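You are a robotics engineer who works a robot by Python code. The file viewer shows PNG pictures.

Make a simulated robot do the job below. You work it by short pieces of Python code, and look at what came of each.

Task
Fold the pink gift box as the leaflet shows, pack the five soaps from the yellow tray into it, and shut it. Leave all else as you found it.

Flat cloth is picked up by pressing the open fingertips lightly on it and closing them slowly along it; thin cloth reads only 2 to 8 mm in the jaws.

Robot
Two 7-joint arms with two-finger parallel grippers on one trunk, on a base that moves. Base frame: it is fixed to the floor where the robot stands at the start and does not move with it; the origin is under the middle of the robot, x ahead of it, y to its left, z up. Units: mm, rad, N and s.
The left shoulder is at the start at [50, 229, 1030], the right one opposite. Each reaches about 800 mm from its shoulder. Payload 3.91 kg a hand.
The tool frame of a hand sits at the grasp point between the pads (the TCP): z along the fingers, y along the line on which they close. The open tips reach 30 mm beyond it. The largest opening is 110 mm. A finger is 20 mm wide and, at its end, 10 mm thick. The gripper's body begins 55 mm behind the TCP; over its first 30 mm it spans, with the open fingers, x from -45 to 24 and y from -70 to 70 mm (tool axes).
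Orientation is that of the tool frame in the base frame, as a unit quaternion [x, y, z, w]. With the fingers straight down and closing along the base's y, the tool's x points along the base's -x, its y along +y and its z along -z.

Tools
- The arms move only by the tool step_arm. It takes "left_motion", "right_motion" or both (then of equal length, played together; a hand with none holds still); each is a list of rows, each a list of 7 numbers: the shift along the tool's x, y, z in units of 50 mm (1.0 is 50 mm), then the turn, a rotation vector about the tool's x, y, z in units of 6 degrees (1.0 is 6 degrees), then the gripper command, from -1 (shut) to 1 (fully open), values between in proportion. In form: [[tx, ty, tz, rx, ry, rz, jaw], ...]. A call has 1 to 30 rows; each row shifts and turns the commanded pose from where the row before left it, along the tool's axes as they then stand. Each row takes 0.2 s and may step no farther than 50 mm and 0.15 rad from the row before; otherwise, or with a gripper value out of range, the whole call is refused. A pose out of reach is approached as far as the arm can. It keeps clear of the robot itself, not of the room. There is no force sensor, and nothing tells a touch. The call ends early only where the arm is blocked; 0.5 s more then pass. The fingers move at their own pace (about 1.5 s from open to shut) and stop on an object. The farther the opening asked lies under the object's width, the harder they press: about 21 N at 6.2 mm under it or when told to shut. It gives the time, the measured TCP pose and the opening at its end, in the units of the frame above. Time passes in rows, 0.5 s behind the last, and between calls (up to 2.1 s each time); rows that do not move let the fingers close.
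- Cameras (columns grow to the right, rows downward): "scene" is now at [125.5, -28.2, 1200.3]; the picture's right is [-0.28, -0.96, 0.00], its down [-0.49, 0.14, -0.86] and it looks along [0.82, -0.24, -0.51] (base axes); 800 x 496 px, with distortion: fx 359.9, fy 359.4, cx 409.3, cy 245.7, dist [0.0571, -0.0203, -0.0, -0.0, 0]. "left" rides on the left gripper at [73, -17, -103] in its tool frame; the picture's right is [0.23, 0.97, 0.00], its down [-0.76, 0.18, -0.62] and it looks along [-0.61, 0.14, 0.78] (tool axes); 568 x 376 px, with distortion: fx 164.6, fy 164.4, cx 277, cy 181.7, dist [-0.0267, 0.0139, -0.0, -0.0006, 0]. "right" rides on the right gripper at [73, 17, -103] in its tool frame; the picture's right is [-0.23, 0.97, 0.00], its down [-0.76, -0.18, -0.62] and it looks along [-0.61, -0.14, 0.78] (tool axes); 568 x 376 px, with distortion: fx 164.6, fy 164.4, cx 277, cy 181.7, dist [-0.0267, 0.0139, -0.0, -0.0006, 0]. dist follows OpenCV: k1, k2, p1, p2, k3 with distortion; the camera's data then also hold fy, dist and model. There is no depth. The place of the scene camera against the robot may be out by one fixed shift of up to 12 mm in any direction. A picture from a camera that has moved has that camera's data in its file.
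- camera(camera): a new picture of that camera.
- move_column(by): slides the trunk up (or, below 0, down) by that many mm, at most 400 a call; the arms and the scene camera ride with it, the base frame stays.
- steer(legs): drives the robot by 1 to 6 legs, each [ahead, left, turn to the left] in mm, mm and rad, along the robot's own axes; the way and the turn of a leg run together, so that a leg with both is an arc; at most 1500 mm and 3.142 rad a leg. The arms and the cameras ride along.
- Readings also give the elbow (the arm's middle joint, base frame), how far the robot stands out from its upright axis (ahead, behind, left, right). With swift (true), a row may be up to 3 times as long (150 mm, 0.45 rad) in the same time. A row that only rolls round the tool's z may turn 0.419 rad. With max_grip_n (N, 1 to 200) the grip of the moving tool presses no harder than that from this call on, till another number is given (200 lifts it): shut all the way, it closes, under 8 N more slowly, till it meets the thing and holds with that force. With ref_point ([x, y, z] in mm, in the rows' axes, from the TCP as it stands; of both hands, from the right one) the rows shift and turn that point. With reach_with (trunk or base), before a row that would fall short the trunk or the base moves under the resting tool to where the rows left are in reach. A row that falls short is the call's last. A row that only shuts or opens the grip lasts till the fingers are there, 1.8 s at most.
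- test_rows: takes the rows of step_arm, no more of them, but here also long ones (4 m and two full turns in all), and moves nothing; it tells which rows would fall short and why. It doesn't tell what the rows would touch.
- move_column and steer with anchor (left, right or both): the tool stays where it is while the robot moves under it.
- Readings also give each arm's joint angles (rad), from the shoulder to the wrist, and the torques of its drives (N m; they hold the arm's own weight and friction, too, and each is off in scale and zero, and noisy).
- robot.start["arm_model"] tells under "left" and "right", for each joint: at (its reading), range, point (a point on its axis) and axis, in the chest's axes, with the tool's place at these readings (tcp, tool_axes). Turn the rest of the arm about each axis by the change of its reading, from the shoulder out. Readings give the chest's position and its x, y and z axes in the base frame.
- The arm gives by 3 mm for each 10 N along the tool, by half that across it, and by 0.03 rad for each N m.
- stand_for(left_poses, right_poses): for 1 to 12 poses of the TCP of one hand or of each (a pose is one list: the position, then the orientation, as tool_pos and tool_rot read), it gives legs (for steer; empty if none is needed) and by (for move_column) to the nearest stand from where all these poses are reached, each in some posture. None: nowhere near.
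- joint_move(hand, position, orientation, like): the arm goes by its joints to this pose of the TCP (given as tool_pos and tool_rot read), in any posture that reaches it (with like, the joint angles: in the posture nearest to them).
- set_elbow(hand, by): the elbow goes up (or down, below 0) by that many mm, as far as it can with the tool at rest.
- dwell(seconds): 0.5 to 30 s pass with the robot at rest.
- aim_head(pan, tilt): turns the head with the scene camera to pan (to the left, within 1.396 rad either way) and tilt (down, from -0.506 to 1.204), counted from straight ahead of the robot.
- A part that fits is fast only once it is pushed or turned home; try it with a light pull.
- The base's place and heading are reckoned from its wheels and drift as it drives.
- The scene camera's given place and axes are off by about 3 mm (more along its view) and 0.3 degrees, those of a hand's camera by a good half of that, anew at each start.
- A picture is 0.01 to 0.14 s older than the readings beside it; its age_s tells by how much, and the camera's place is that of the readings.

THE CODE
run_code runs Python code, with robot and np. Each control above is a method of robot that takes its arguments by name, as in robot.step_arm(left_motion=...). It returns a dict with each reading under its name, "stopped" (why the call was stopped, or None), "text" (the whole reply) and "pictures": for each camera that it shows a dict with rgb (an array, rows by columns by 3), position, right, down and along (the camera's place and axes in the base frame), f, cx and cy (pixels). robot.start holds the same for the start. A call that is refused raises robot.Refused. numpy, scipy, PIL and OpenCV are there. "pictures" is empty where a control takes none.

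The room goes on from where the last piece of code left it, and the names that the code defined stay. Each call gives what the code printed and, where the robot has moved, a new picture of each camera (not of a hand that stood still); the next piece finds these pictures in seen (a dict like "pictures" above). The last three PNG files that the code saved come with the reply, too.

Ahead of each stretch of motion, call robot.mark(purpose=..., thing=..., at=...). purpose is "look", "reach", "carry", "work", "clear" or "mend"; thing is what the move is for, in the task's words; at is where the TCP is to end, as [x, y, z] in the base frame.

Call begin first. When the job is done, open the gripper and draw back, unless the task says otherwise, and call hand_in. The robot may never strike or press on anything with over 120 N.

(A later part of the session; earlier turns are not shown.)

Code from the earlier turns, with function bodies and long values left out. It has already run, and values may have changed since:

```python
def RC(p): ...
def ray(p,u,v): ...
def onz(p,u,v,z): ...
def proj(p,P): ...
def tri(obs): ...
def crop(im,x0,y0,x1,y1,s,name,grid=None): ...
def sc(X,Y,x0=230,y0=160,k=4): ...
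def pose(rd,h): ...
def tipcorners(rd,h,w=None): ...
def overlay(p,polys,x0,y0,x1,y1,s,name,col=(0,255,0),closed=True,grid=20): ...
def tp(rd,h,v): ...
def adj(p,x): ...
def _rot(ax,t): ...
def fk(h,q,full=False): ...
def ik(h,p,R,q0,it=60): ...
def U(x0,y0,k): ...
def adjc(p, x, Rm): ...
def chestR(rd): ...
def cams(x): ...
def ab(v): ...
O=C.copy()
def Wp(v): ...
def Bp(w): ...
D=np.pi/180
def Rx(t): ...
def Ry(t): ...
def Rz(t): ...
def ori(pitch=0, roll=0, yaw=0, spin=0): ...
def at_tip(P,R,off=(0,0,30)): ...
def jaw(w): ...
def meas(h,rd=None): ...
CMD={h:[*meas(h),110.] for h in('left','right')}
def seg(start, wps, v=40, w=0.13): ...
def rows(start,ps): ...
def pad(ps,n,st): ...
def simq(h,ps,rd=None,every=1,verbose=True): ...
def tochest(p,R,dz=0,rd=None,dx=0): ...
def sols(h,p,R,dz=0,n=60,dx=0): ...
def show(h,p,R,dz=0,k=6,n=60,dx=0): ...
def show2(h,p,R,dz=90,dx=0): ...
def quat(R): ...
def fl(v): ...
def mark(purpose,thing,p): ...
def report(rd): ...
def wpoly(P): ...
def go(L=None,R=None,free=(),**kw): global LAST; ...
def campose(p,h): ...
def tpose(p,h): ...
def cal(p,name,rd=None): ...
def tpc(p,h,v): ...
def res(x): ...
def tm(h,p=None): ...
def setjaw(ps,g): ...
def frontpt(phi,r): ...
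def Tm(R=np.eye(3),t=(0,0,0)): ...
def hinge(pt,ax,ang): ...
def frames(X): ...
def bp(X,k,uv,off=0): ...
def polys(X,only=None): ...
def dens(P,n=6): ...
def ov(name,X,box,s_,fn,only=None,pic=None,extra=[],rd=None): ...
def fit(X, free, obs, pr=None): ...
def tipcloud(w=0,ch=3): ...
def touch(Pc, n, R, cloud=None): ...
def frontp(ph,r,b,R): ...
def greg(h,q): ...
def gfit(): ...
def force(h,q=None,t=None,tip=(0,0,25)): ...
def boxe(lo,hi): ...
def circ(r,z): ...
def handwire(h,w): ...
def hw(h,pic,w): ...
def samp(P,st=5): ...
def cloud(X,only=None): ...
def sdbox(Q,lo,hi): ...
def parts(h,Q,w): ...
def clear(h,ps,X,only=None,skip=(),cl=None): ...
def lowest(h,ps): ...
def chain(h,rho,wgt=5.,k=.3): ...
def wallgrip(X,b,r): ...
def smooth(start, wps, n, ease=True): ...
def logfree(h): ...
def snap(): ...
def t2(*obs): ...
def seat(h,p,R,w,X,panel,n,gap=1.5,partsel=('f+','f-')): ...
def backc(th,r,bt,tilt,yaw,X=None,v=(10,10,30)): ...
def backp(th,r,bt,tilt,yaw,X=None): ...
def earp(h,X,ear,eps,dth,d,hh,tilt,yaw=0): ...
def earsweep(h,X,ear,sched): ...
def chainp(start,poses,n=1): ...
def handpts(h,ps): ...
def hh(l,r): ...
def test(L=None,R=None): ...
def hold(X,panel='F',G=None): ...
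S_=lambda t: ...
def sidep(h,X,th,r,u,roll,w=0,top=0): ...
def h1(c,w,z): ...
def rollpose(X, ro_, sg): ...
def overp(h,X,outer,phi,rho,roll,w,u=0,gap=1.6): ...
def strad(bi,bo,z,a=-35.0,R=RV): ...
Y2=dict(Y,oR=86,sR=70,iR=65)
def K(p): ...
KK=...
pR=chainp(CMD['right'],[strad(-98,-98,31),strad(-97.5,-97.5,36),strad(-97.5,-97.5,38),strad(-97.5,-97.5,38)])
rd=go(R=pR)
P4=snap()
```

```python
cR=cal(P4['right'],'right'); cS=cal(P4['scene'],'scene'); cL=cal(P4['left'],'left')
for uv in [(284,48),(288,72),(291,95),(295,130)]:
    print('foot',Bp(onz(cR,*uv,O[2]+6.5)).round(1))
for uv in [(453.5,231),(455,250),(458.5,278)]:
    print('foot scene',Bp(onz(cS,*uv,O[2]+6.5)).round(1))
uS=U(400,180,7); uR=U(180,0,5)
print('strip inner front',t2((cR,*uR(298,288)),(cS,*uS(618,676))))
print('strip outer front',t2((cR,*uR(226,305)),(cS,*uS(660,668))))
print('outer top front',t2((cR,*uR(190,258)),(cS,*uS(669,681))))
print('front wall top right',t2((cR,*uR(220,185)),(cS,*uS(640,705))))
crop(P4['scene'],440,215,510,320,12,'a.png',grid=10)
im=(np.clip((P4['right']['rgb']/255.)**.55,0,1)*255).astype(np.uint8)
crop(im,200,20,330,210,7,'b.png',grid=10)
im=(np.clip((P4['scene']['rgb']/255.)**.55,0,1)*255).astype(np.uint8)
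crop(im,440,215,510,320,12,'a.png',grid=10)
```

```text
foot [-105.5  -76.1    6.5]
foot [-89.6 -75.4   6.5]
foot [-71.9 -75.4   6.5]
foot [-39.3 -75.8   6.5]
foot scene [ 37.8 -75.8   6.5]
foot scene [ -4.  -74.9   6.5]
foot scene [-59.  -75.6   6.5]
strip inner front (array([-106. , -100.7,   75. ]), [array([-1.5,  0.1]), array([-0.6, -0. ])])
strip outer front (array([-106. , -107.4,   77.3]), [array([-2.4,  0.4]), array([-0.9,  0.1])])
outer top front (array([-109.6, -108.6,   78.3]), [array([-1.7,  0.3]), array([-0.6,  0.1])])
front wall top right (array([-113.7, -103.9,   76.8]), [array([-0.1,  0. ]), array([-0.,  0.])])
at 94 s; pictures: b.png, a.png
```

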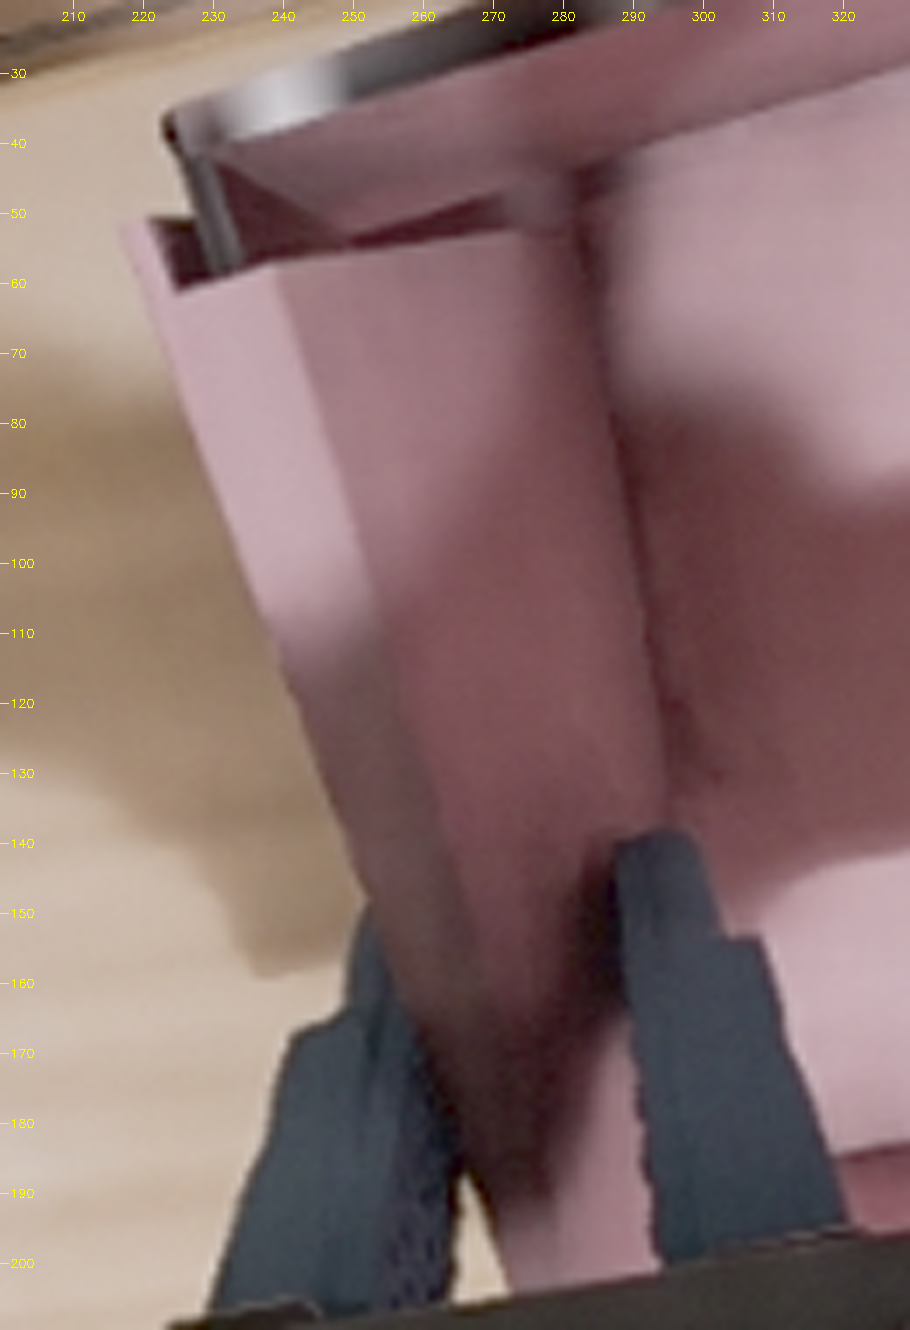

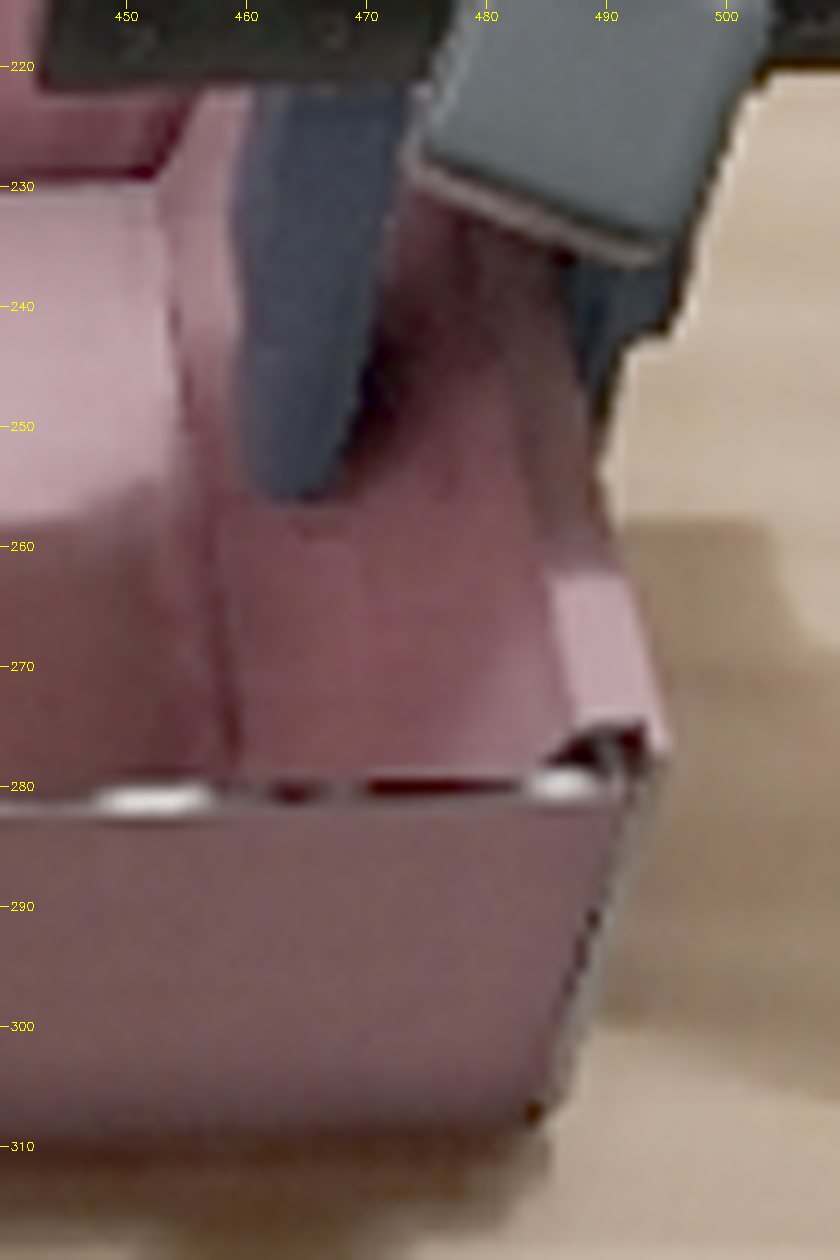

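```python
def slant(sg,bo,bi,zi,psi,a=-35.0,yaw=2.0,over=0,zo=77):
    # sg=-1 right wall, +1 left wall; outer pad through (bo,zo), inner tip at (bi,zi); fingers point outward by psi
    n=np.array([-sg*np.cos(psi*D),-np.sin(psi*D)]); w=float((np.array([bi,zi])-[bo,zo])@n); c=np.array([bi,zi])-n*w/2
    R=ori(roll=sg*psi,yaw=yaw); return (at_tip([a,c[0],c[1]],R),R,max(w-over,0))
KK=[slant(-1,-108,-78,36,2),slant(-1,-108,-72,29,5),slant(-1,-108,-68,21,8),slant(-1,-106,-74,21.5,8),slant(-1,-105,-81,22.5,8),slant(-1,-104.5,-88,23.5,8),slant(-1,-104,-93,24.3,8),slant(-1,-104,-95,24.6,8,over=4.5),slant(-1,-104,-95,24.6,8,over=4.5)]
print([(p.round(1),round(w,1)) for p,R,w in KK], hh(CMD['left'],KK[3]))
pR=chainp(CMD['right'],KK)
mark('mend','pink gift box: right inner wall',pR[-1][0])
rd=go(R=pR)
print(rd['text'][:100],[k for k in rd][:4], rd['text'][-200:])
print(force('right'),force('left'))
P4=snap()
gam=lambda p,g=.6:(np.clip((p['rgb']/255.)**g,0,1)*255).astype(np.uint8)
crop(gam(P4['scene']),400,180,530,330,7,'a.png',grid=20)
crop(gam(P4['right']),180,0,380,230,5,'b.png',grid=20)
```

```text
[(array([-35. , -92.7,  66.5]), 31.4), (array([-35.1, -89.3,  60.6]), 40.0), (array([-35.1, -87.3,  54. ]), 47.4), (array([-35.1, -89.3,  54. ]), 39.4), (array([-35.1, -92.4,  54.4]), 31.4), (array([-35.1, -95.6,  54.9]), 23.8), (array([-35.1, -97.9,  55.3]), 18.2), (array([-35.1, -98.9,  55.4]), 11.7), (array([-35.1, -98.9,  55.4]), 11.7)] 65
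t 95.9 stopped None
left tcp [-41.5 153.2  92.8] err [-0.5  1.7  5.3] rot [ 0.1 -0.3 -0. ] w 29.5 q [ 1.44  0.71 -1.49  1.82 -1.68  1.59 -0.47] tau [7.13, -1.29, 2.98, 2.52, 0.27, -0.82, -0.12]
right tcp [-34.7 -97.7  56.7] err [0.4 1.1 1.2] rot [ 1.8 -0.2  0.2] w 20.5 q [ 1.37  0.46 -1.52  1.67  1.34 -1.65  1.18] tau [11.98, 1.07, 4.56, 0.92, -0.29, -1.07, -0.08]
clock: 95.9
left_tool_pos: [767.3, 3.0, 892.9]
left_tool_rot: [-0.563, 0.827, -0.002, 0.002]
left_gr ['stopped', 'text', 'clock', 'left_tool_pos'] 3]
stands out: [505.0, 295.0, 477.0, 407.0]
chest position: [291.3, 19.2, 1110.8]
chest axes: [[0.9319, -0.3627, 0.0014], [0.3627, 0.9319, 0.0001], [-0.0013, 0.0004, 1.0]]
head pan, tilt: [0.0, 0.848]
[-0.9 -4.4 -2.5] [  1.4  -3.7 -12.8]
at 96 s; pictures: scene, right, a.png, b.png
```

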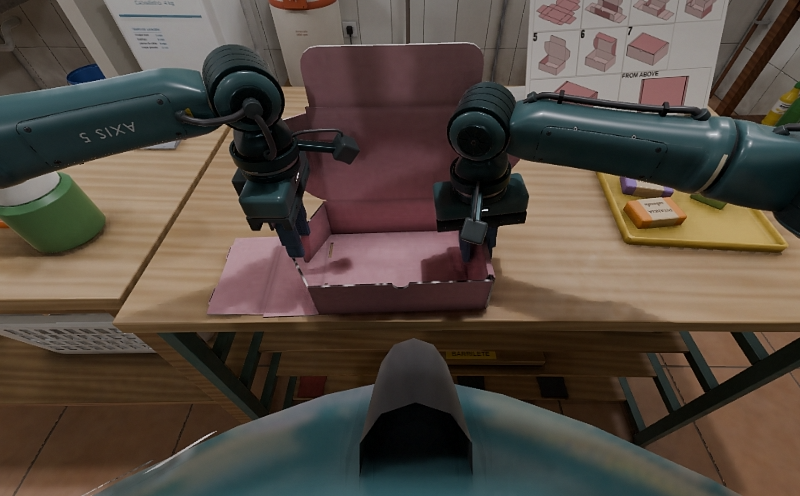

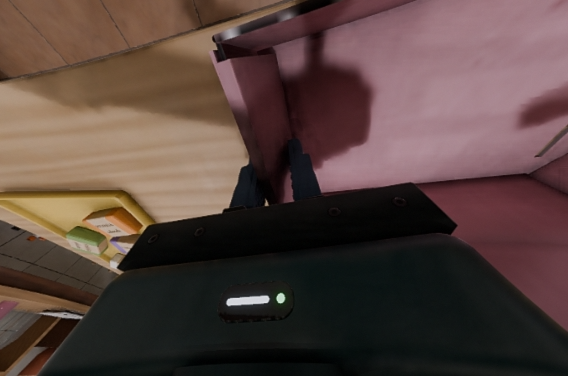

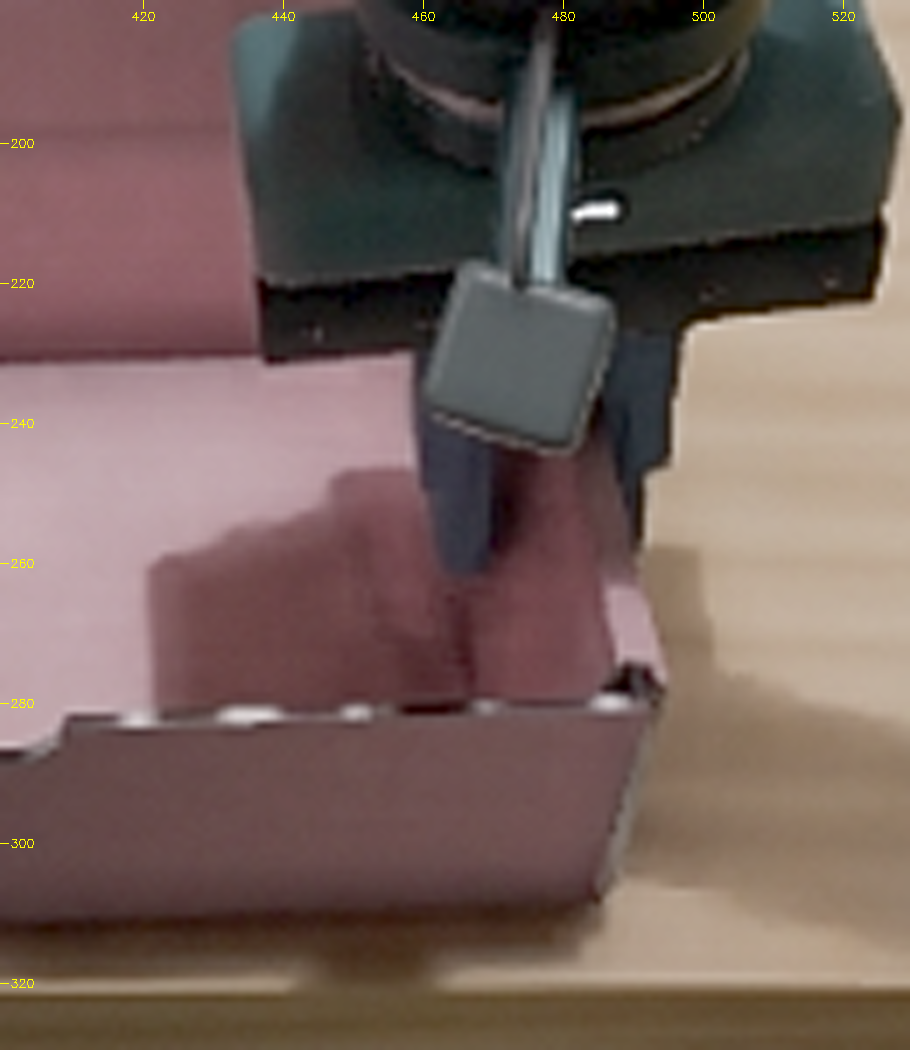

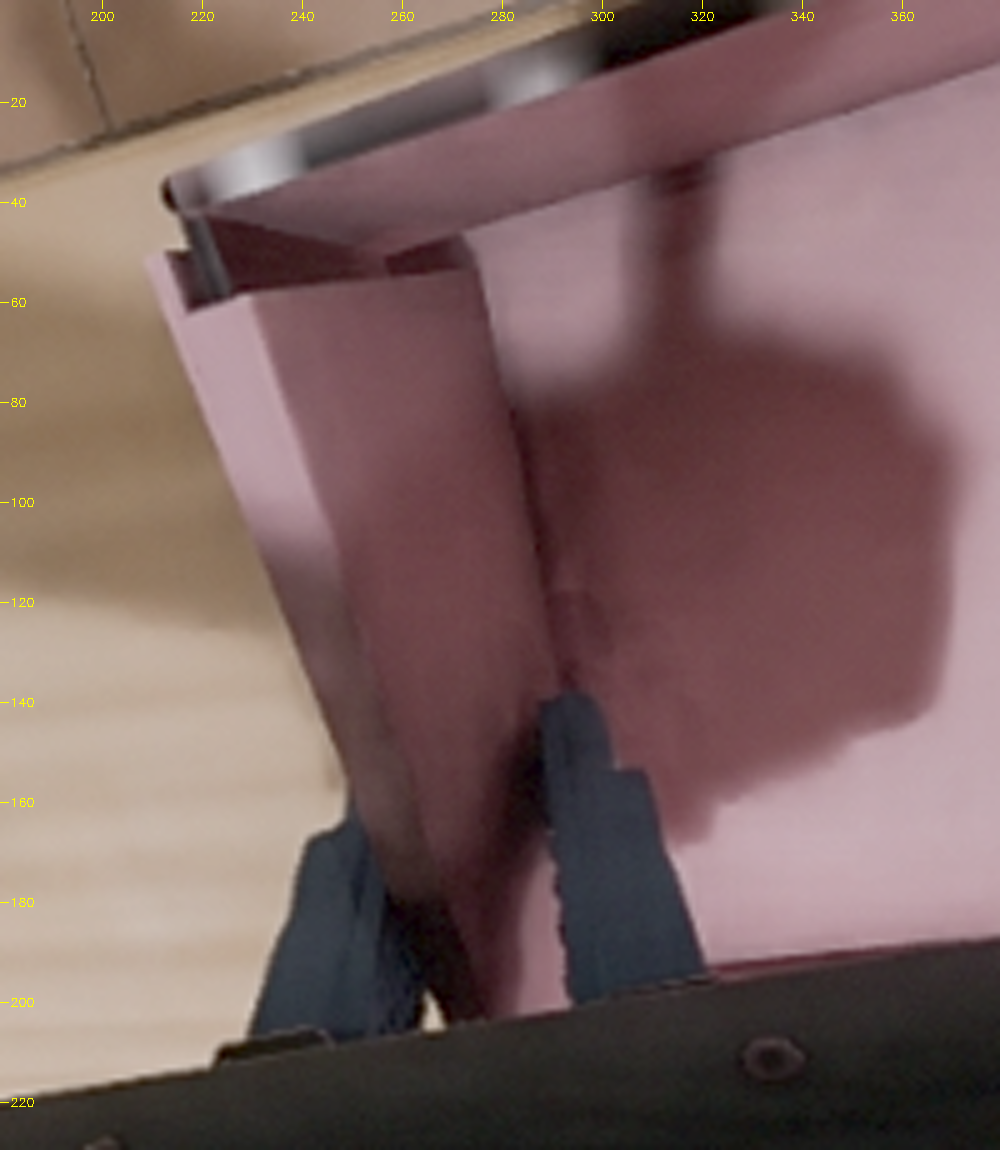

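```python
cR=cal(P4['right'],'right'); cS=cal(P4['scene'],'scene'); cL=cal(P4['left'],'left')
uS=U(400,180,7); uR=U(180,0,5)
for uv in [(472,266),(500,370),(527,480),(555,650)]:
    print('foot',Bp(onz(cR,*uR(*uv),O[2]+5)).round(1))
print('foot scene',Bp(onz(cS,*uS(470,690),O[2]+5)).round(1),Bp(onz(cS,*uS(467,620),O[2]+5)).round(1))
print('strip inner front',t2((cR,*uR(252,292)),(cS,*uS(618,668))))
print('strip outer front',t2((cR,*uR(188,314)),(cS,*uS(655,664))))
print('outer top front',t2((cR,*uR(147,256)),(cS,*uS(665,683))))
print('front wall top right',t2((cR,*uR(165,185)),(cS,*uS(645,705))))
print('front wall bottom inner right',Bp(onz(cR,*uR(385,256),O[2]+5)).round(1),'front crease',Bp(onz(cR,*uR(990,67),O[2]+5)).round(1))
print('outer bottom',Bp(onz(cS,*uS(605,895),O[2]+2)).round(1))
crop(gam(P4['right'],.5),200,20,330,160,8,'b.png',grid=10)
crop(gam(P4['scene'],.5),440,225,510,320,12,'a.png',grid=10)
crop(gam(P4['left'],.6),150,0,568,200,3,'c.png',grid=20)
```

```text
foot [-103.4  -92.2    5. ]
foot [-89.9 -90.5   5. ]
foot [-73.7 -88.9   5. ]
foot [-43.8 -88.4   5. ]
foot scene [-58.1 -88.    5. ] [-39.2 -89.3   5. ]
strip inner front (array([-105.5, -101. ,   76.8]), [array([-0.3,  0.1]), array([-0.1,  0. ])])
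strip outer front (array([-105.1, -107.2,   77.1]), [array([-1.3,  0.6]), array([-0.4,  0.2])])
outer top front (array([-109.2, -108.6,   77.2]), [array([-0.7,  0.4]), array([-0.2,  0.1])])
front wall top right (array([-113. , -105.2,   76.1]), [array([ 0.5, -0.2]), array([ 0.2, -0.1])])
front wall bottom inner right [-106.9 -104.6    5. ] front crease [-110.   -24.5    5. ]
outer bottom [-106.7 -110.3    2. ]
at 96 s; pictures: b.png, a.png, c.png
```

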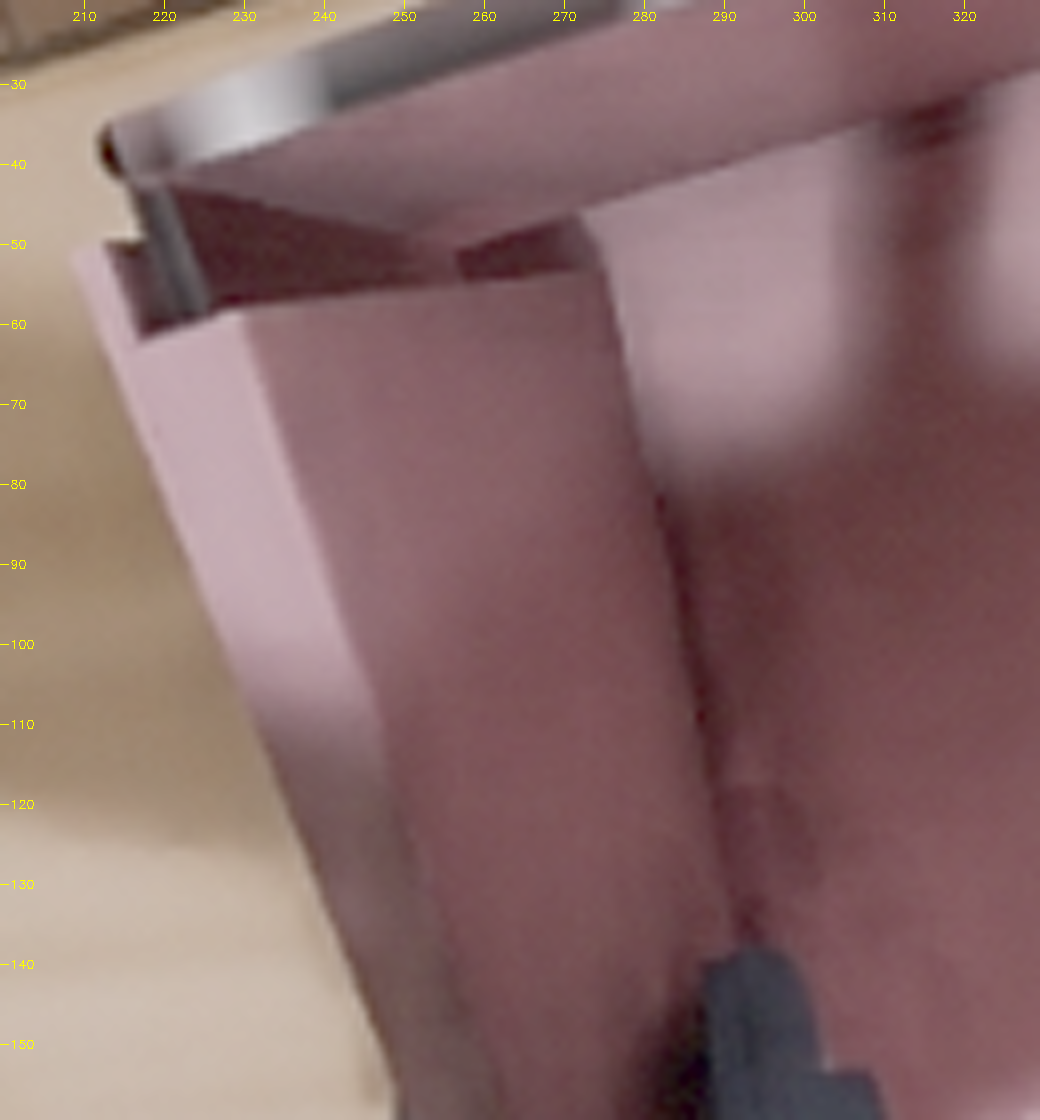

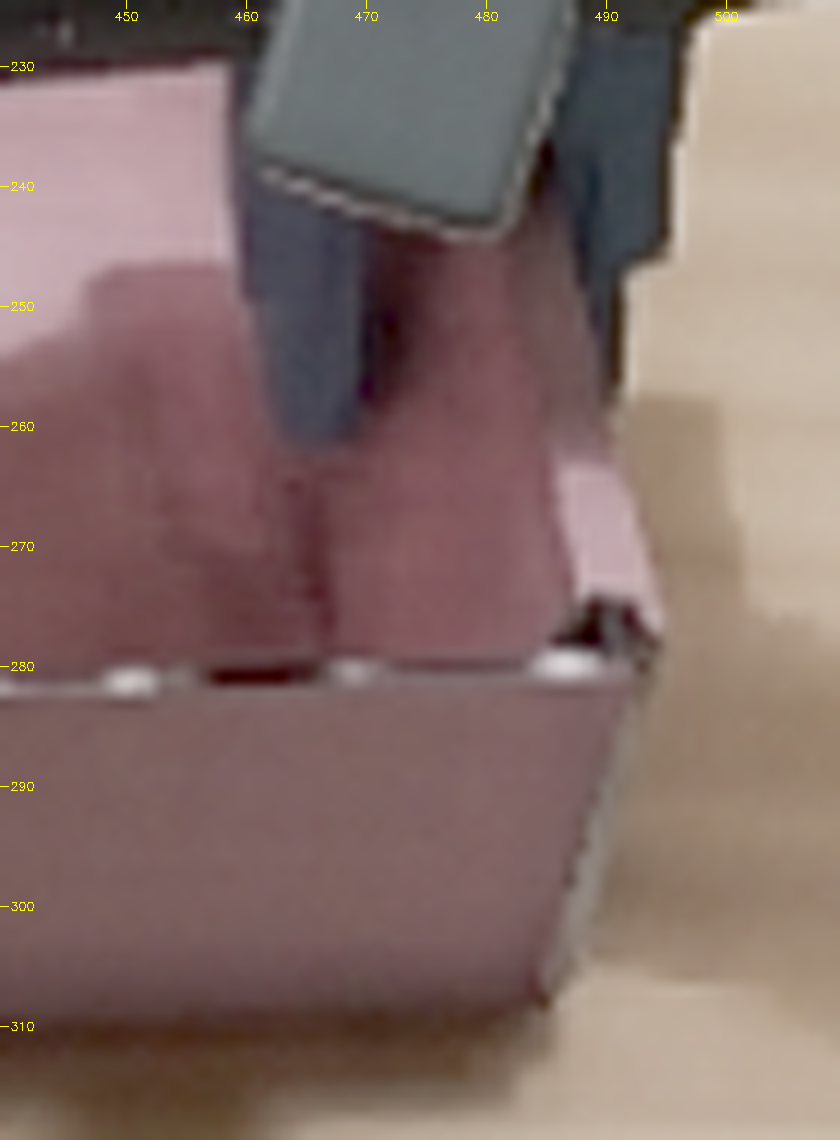

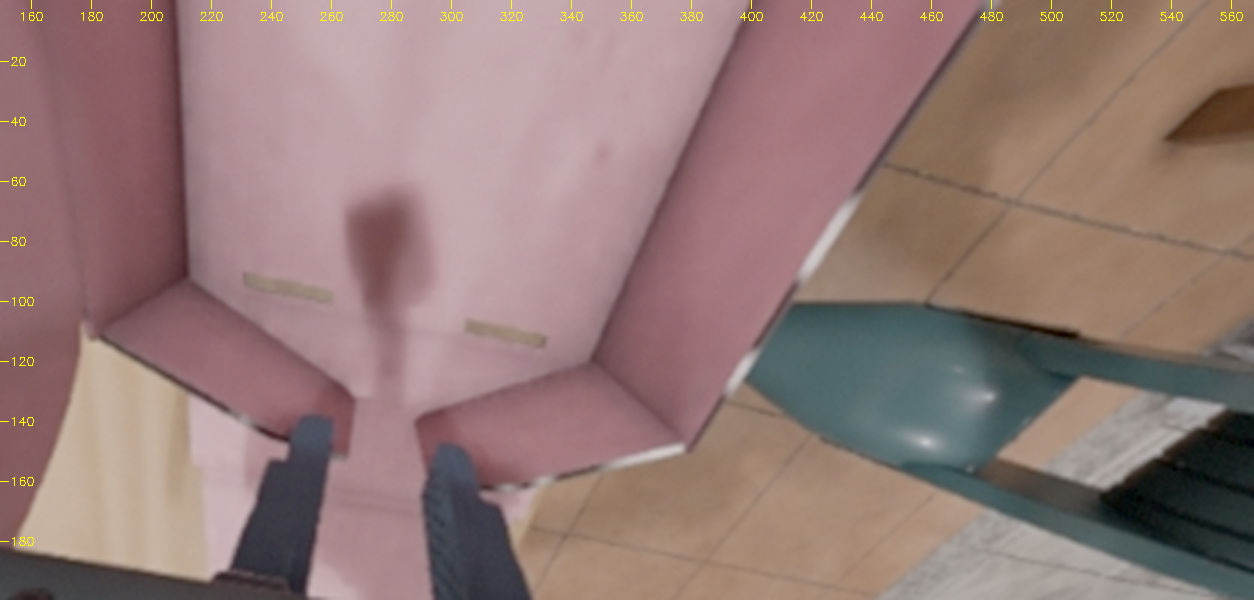

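```python
def wp(b,z,psi,w=0,a=-35.0,yaw=2.0,sg=-1):
    R=ori(roll=sg*psi,yaw=yaw); return (at_tip([a,b,z],R),R,w)
KK=[wp(-101.5,26.5,5),wp(-100.5,26.7,2),wp(-100.5,27,-1),wp(-100.5,27,-1)]
pR=chainp(CMD['right'],KK)
mark('work','pink gift box: right inner wall',pR[-1][0])
rd=go(R=pR)
print(rd['text'][:60],'...', rd['text'][-100:])
print(force('right'),force('left'))
P4=snap()
crop(gam(P4['scene']),400,180,530,330,7,'a.png',grid=20)
crop(gam(P4['right']),180,0,380,230,5,'b.png',grid=20)
```

```text
t 96.9 stopped None
left tcp [-41.4 153.   92.9] err [-0.4  1.5  5.4] rot [-0.  -0.4 -0. ] w 29.5 q [ 1.44  0.71 -1.49  1.82 -1.68  1.59 -0.47] tau [6.95, -1.47, 2.99, 2.15, 0.11, -0.66, -0.15]
right tcp [ -34.1 -102.5   56.1] err [ 0.9 -1.4 -0.9] rot [-0.5 -0.2  0. ] w 8.8 q [ 1.33  0.53 -1.47  1.71  1.37 -1.57  1.13] tau [12.78, -0.75, 5.91, 1.51, 0.44, 0.15, -0.01]
clock: 96.9
left_tool_pos: [767.3, 2.8, 893.0]
left_tool_rot ... .932, -0.3625, 0.0011], [0.3625, 0.932, 0.0001], [-0.001, 0.0003, 1.0]]
head pan, tilt: [0.0, 0.848]
[-1.4  1.6 -0.9] [  1.8  -2.9 -13. ]
at 97 s; pictures: scene, right, a.png, b.png
```

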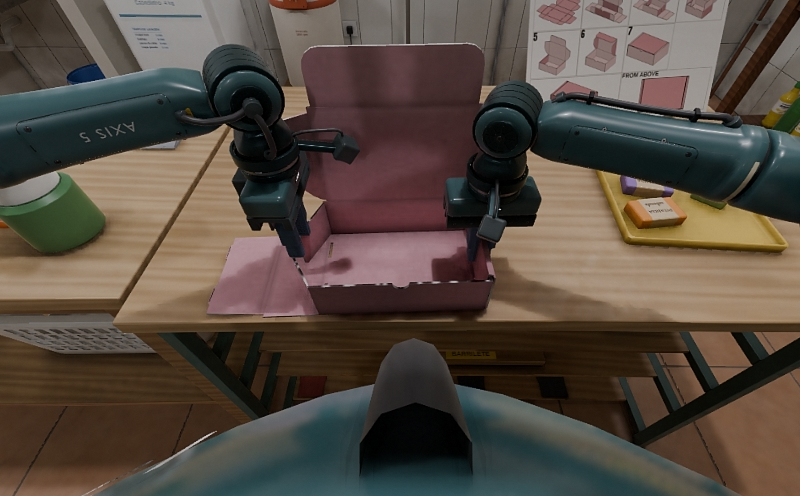

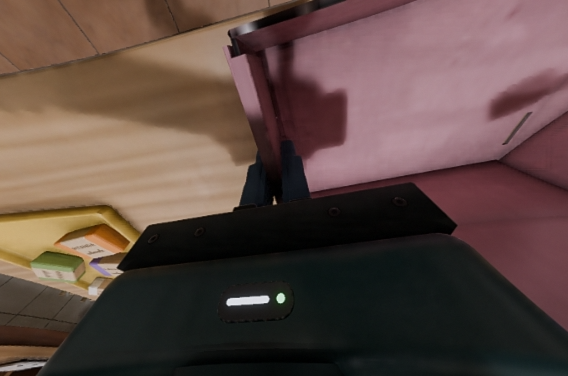

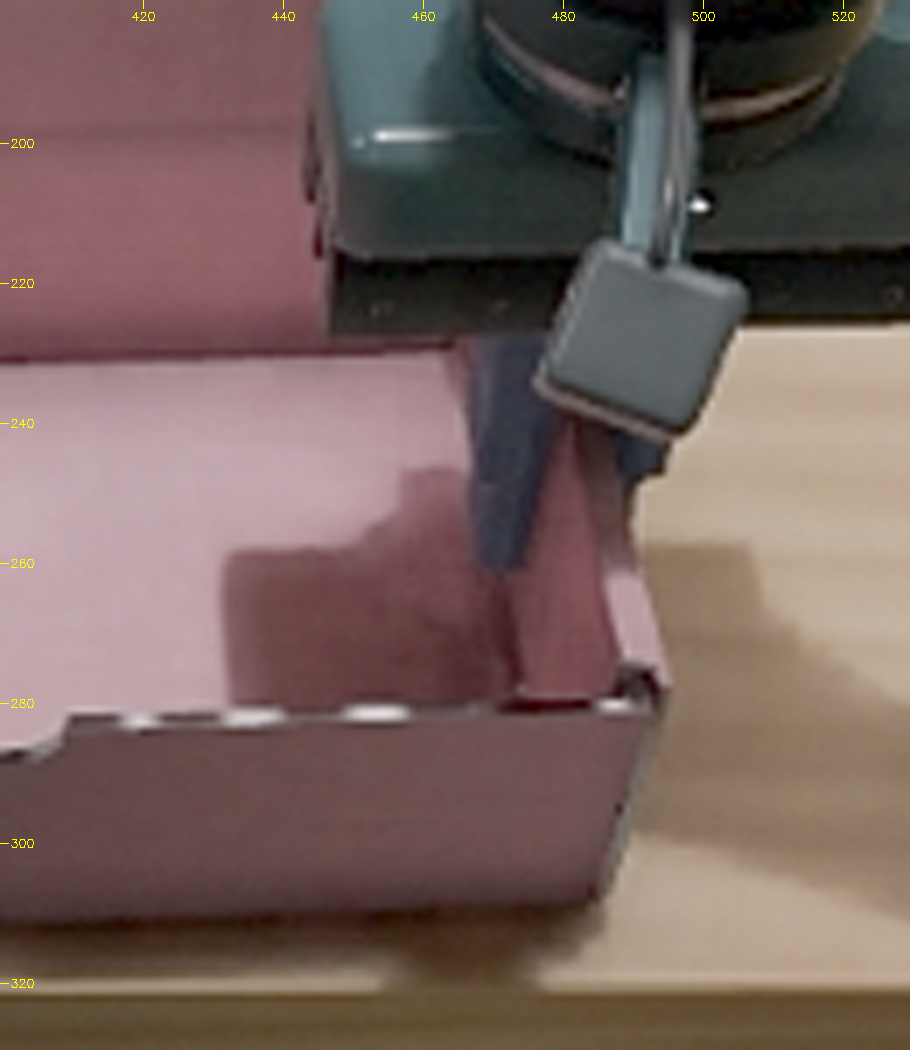

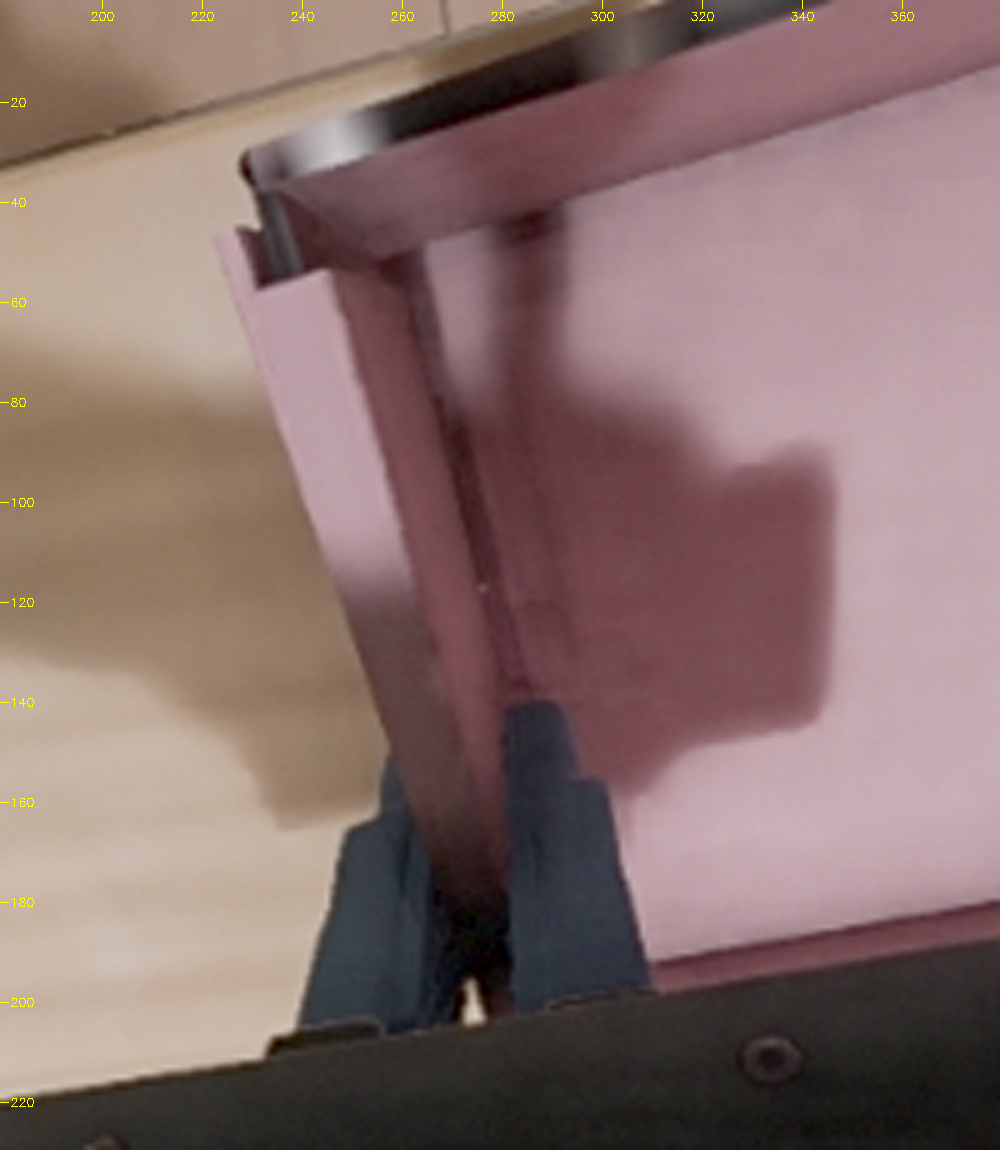

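```python
print(rd['text']); print(list(rd))
crop(gam(P4['right'],.45),235,30,305,150,10,'b.png',grid=10)
crop(gam(P4['scene'],.5),440,225,510,320,12,'a.png',grid=10)
print(robot.start.keys())
```

```text
clock: 96.9
left_tool_pos: [767.3, 2.8, 893.0]
left_tool_rot: [-0.563, 0.827, -0.003, 0.002]
left_gripper_width: 29.5
left_joint angles: [1.436, 0.707, -1.491, 1.817, -1.676, 1.587, -0.471]
left_joint torques: [6.95, -1.47, 2.99, 2.15, 0.11, -0.66, -0.15]
left_elbow: [718.8, 299.7, 1078.8]
right_tool_pos: [680.6, -237.6, 856.2]
right_tool_rot: [0.169, 0.986, 0.004, 0.002]
right_gripper_width: 8.8
right_joint angles: [1.33, 0.531, -1.466, 1.71, 1.367, -1.574, 1.134]
right_joint torques: [12.78, -0.75, 5.91, 1.51, 0.44, 0.15, -0.01]
right_elbow: [455.9, -440.0, 1044.9]
right joints allow a turn about the tool's z of: [1.92, -4.014]
trunk travel left (down, up): [-330.0, 173.0]
robot x, y, heading: [290.7, 17.0, -0.373]
stands out: [505.0, 295.0, 477.0, 430.0]
chest position: [291.6, 19.2, 1110.8]
chest axes: [[0.932, -0.3625, 0.0011], [0.3625, 0.932, 0.0001], [-0.001, 0.0003, 1.0]]
head pan, tilt: [0.0, 0.848]
['stopped', 'text', 'clock', 'left_tool_pos', 'left_tool_rot', 'left_gripper_width', 'left_joint angles', 'left_joint torques', 'left_elbow', 'right_tool_pos', 'right_tool_rot', 'right_gripper_width', 'right_joint angles', 'right_joint torques', 'right_elbow', "right joints allow a turn about the tool's z of", 'trunk travel left (down, up)', 'robot x, y, heading', 'stands out', 'chest position', 'chest axes', 'head pan, tilt', 'pictures']
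dict_keys(['stopped', 'text', 'clock', 'left_tool_pos', 'left_tool_rot', 'left_gripper_width', 'left_joint angles', 'left_joint torques', 'left_elbow', 'right_tool_pos', 'right_tool_rot', 'right_gripper_width', 'right_joint angles', 'right_joint torques', 'right_elbow', 'trunk travel left (down, up)', 'robot x, y, heading', 'stands out', 'chest position', 'chest axes', 'head pan, tilt', 'pictures', 'arm_model'])
at 97 s; pictures: b.png, a.png
```

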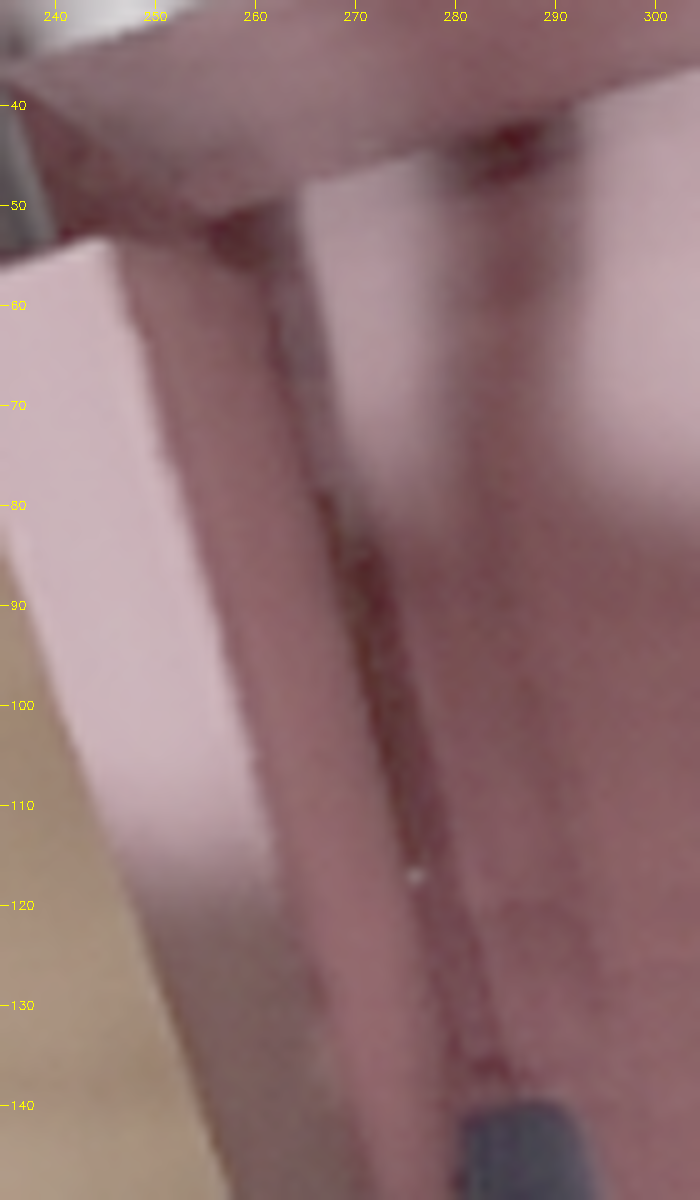

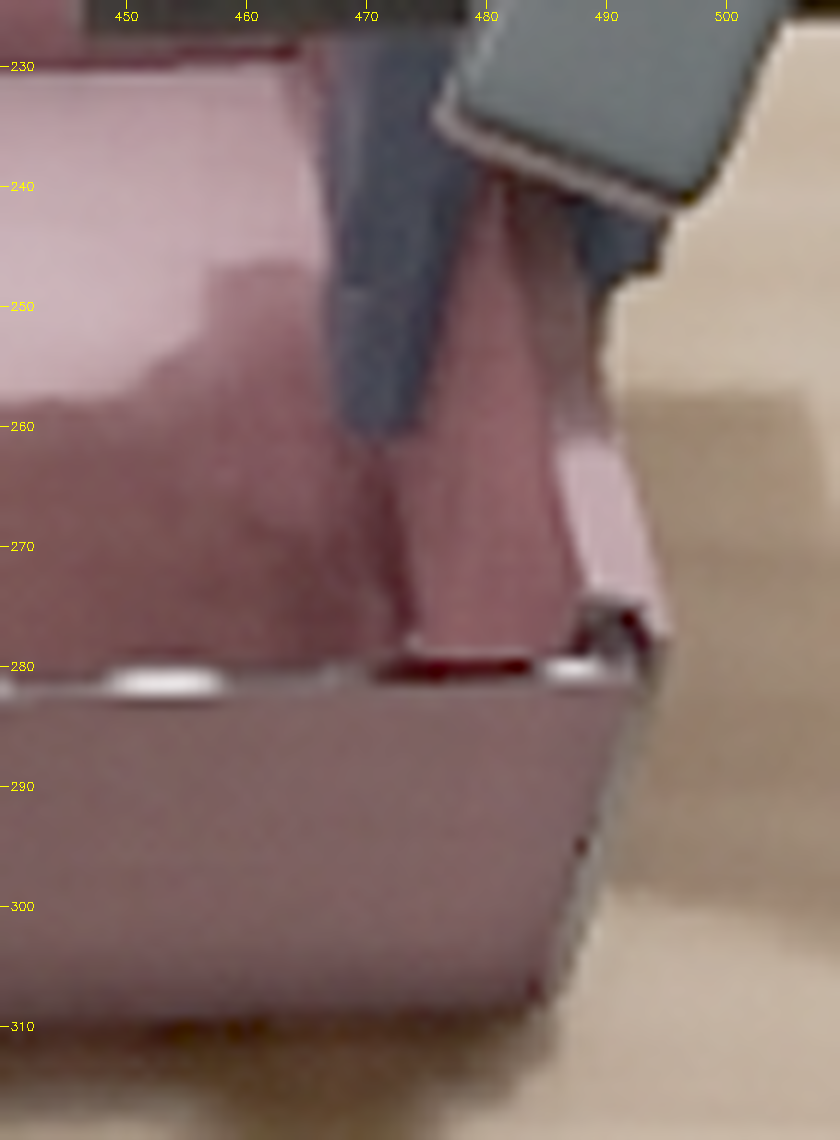

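```python
KK=[wp(-102,26,0),wp(-102,22,0),wp(-102,18,0),wp(-102,16,0)]
pR=chainp(CMD['right'],KK)
mark('work','pink gift box: right tabs into their slots',pR[-1][0])
rd=go(R=pR,max_grip_n=9)
def extra(rd):
    known=('clock','left_','right_','right joints','left joints','trunk travel','robot x','stands out','chest ','head pan')
    print('EXTRA:',[l for l in rd['text'].split('\n') if l.strip() and not l.startswith(known)])
extra(rd)
print(force('right'),force('left'))
P5=snap()
crop(gam(P5['right'],.45),235,30,305,150,10,'b.png',grid=10)
crop(gam(P5['scene'],.5),440,225,510,320,12,'a.png',grid=10)
```

```text
t 97.8 stopped None
left tcp [-41.6 153.2  92.8] err [-0.6  1.7  5.3] rot [ 0.  -0.6  0. ] w 29.0 q [ 1.44  0.71 -1.49  1.82 -1.67  1.59 -0.47] tau [6.64, -1.51, 3.19, 2.44, 0.44, -0.75, -0.13]
right tcp [ -33.5 -103.2   54.6] err [ 1.5 -1.2  8.6] rot [-0.  -0.5  0.2] w 9.5 q [ 1.35  0.53 -1.49  1.71  1.37 -1.56  1.14] tau [5.05, -0.87, 0.82, 0.32, 0.29, 0.5, -0.03]
EXTRA: []
[ -0.1   3.2 -20. ] [  0.7  -3.8 -12.7]
at 98 s; pictures: scene, b.png, a.png
```

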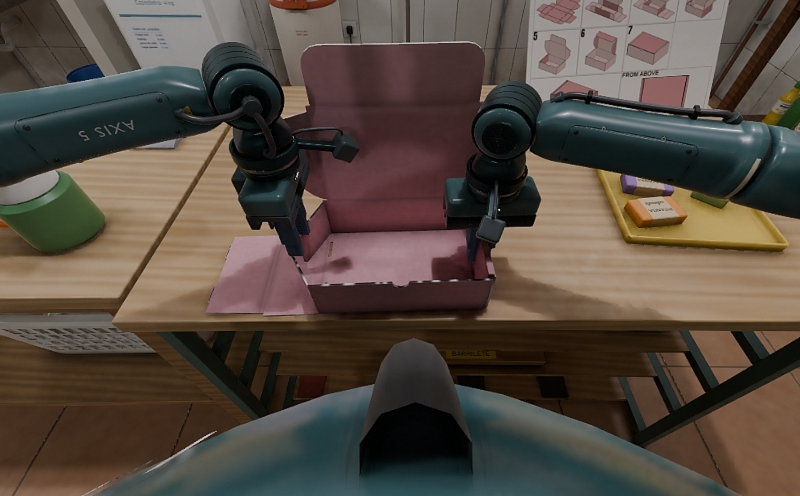

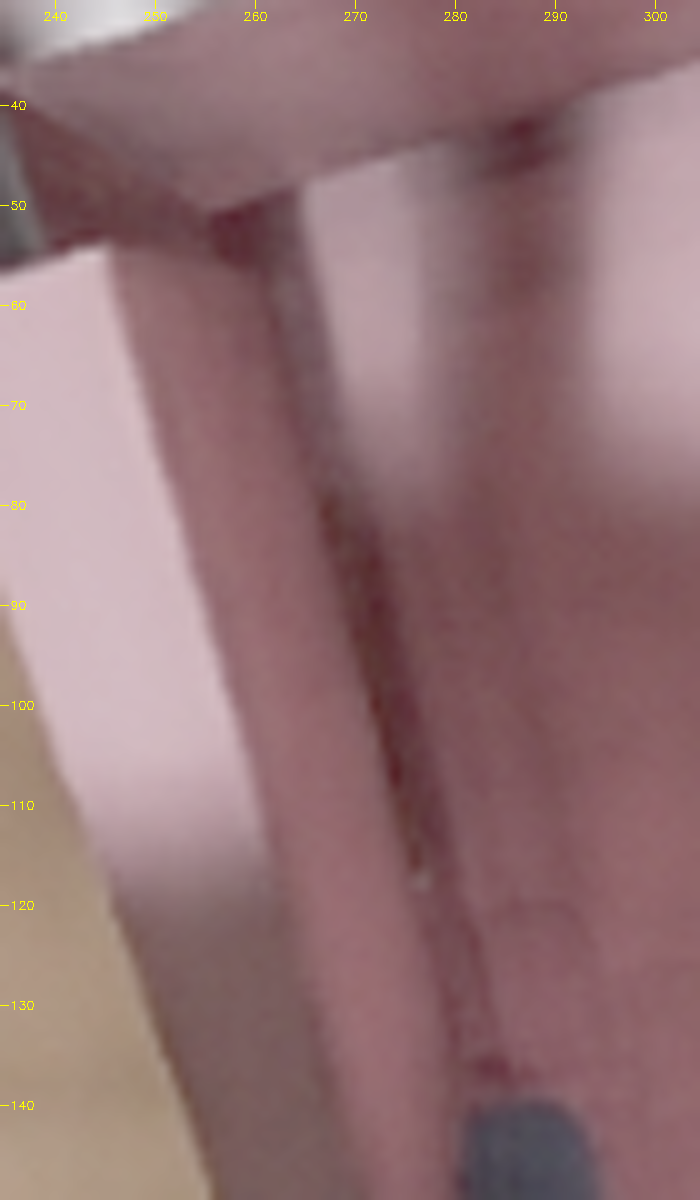

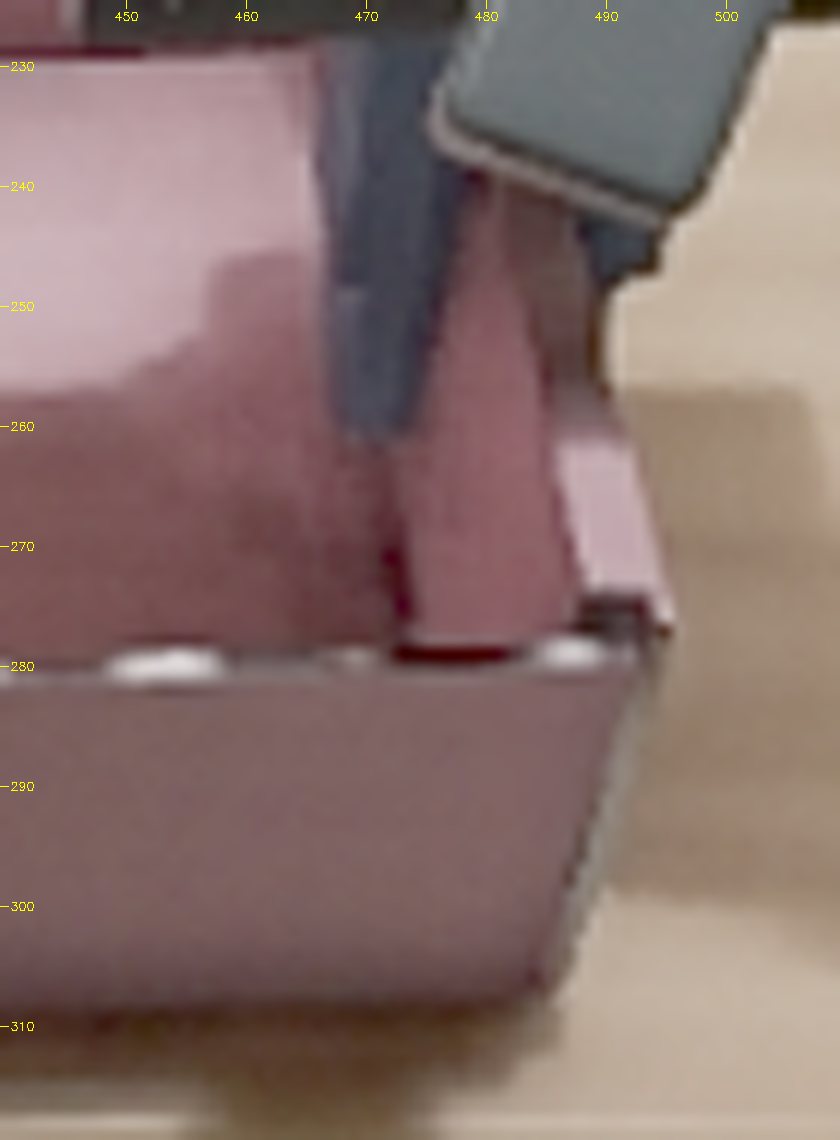

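```python
KK=[wp(-102,23,0,w=8),wp(-100.5,24,0,w=18),wp(-99,24,0,w=24),wp(-99,24,0,w=24)]
pR=chainp(CMD['right'],KK)
mark('work','pink gift box: check that the right tabs hold',pR[-1][0])
rd=go(R=pR)
extra(rd)
print(force('right'),force('left'))
P5=snap()
crop(gam(P5['right'],.5),200,20,330,210,6,'b.png',grid=10)
crop(gam(P5['scene'],.5),440,225,510,320,12,'a.png',grid=10)
```

```text
t 98.7 stopped None
left tcp [-41.5 153.3  92.7] err [-0.5  1.8  5.2] rot [ 0.2 -0.4  0. ] w 29.1 q [ 1.44  0.71 -1.49  1.82 -1.67  1.59 -0.47] tau [7.11, -1.64, 3.16, 2.14, 0.18, -0.89, -0.11]
right tcp [ -35.8 -100.1   52.1] err [-0.8 -1.1 -1.9] rot [-0.2 -0.   0.4] w 24.1 q [ 1.35  0.52 -1.5   1.71  1.37 -1.56  1.15] tau [13.1, 0.83, 6.66, 1.21, 0.03, -0.09, -0.08]
EXTRA: []
[-0.2 -0.2  0.6] [  2.1  -3.8 -12.9]
at 99 s; pictures: scene, right, b.png, a.png
```

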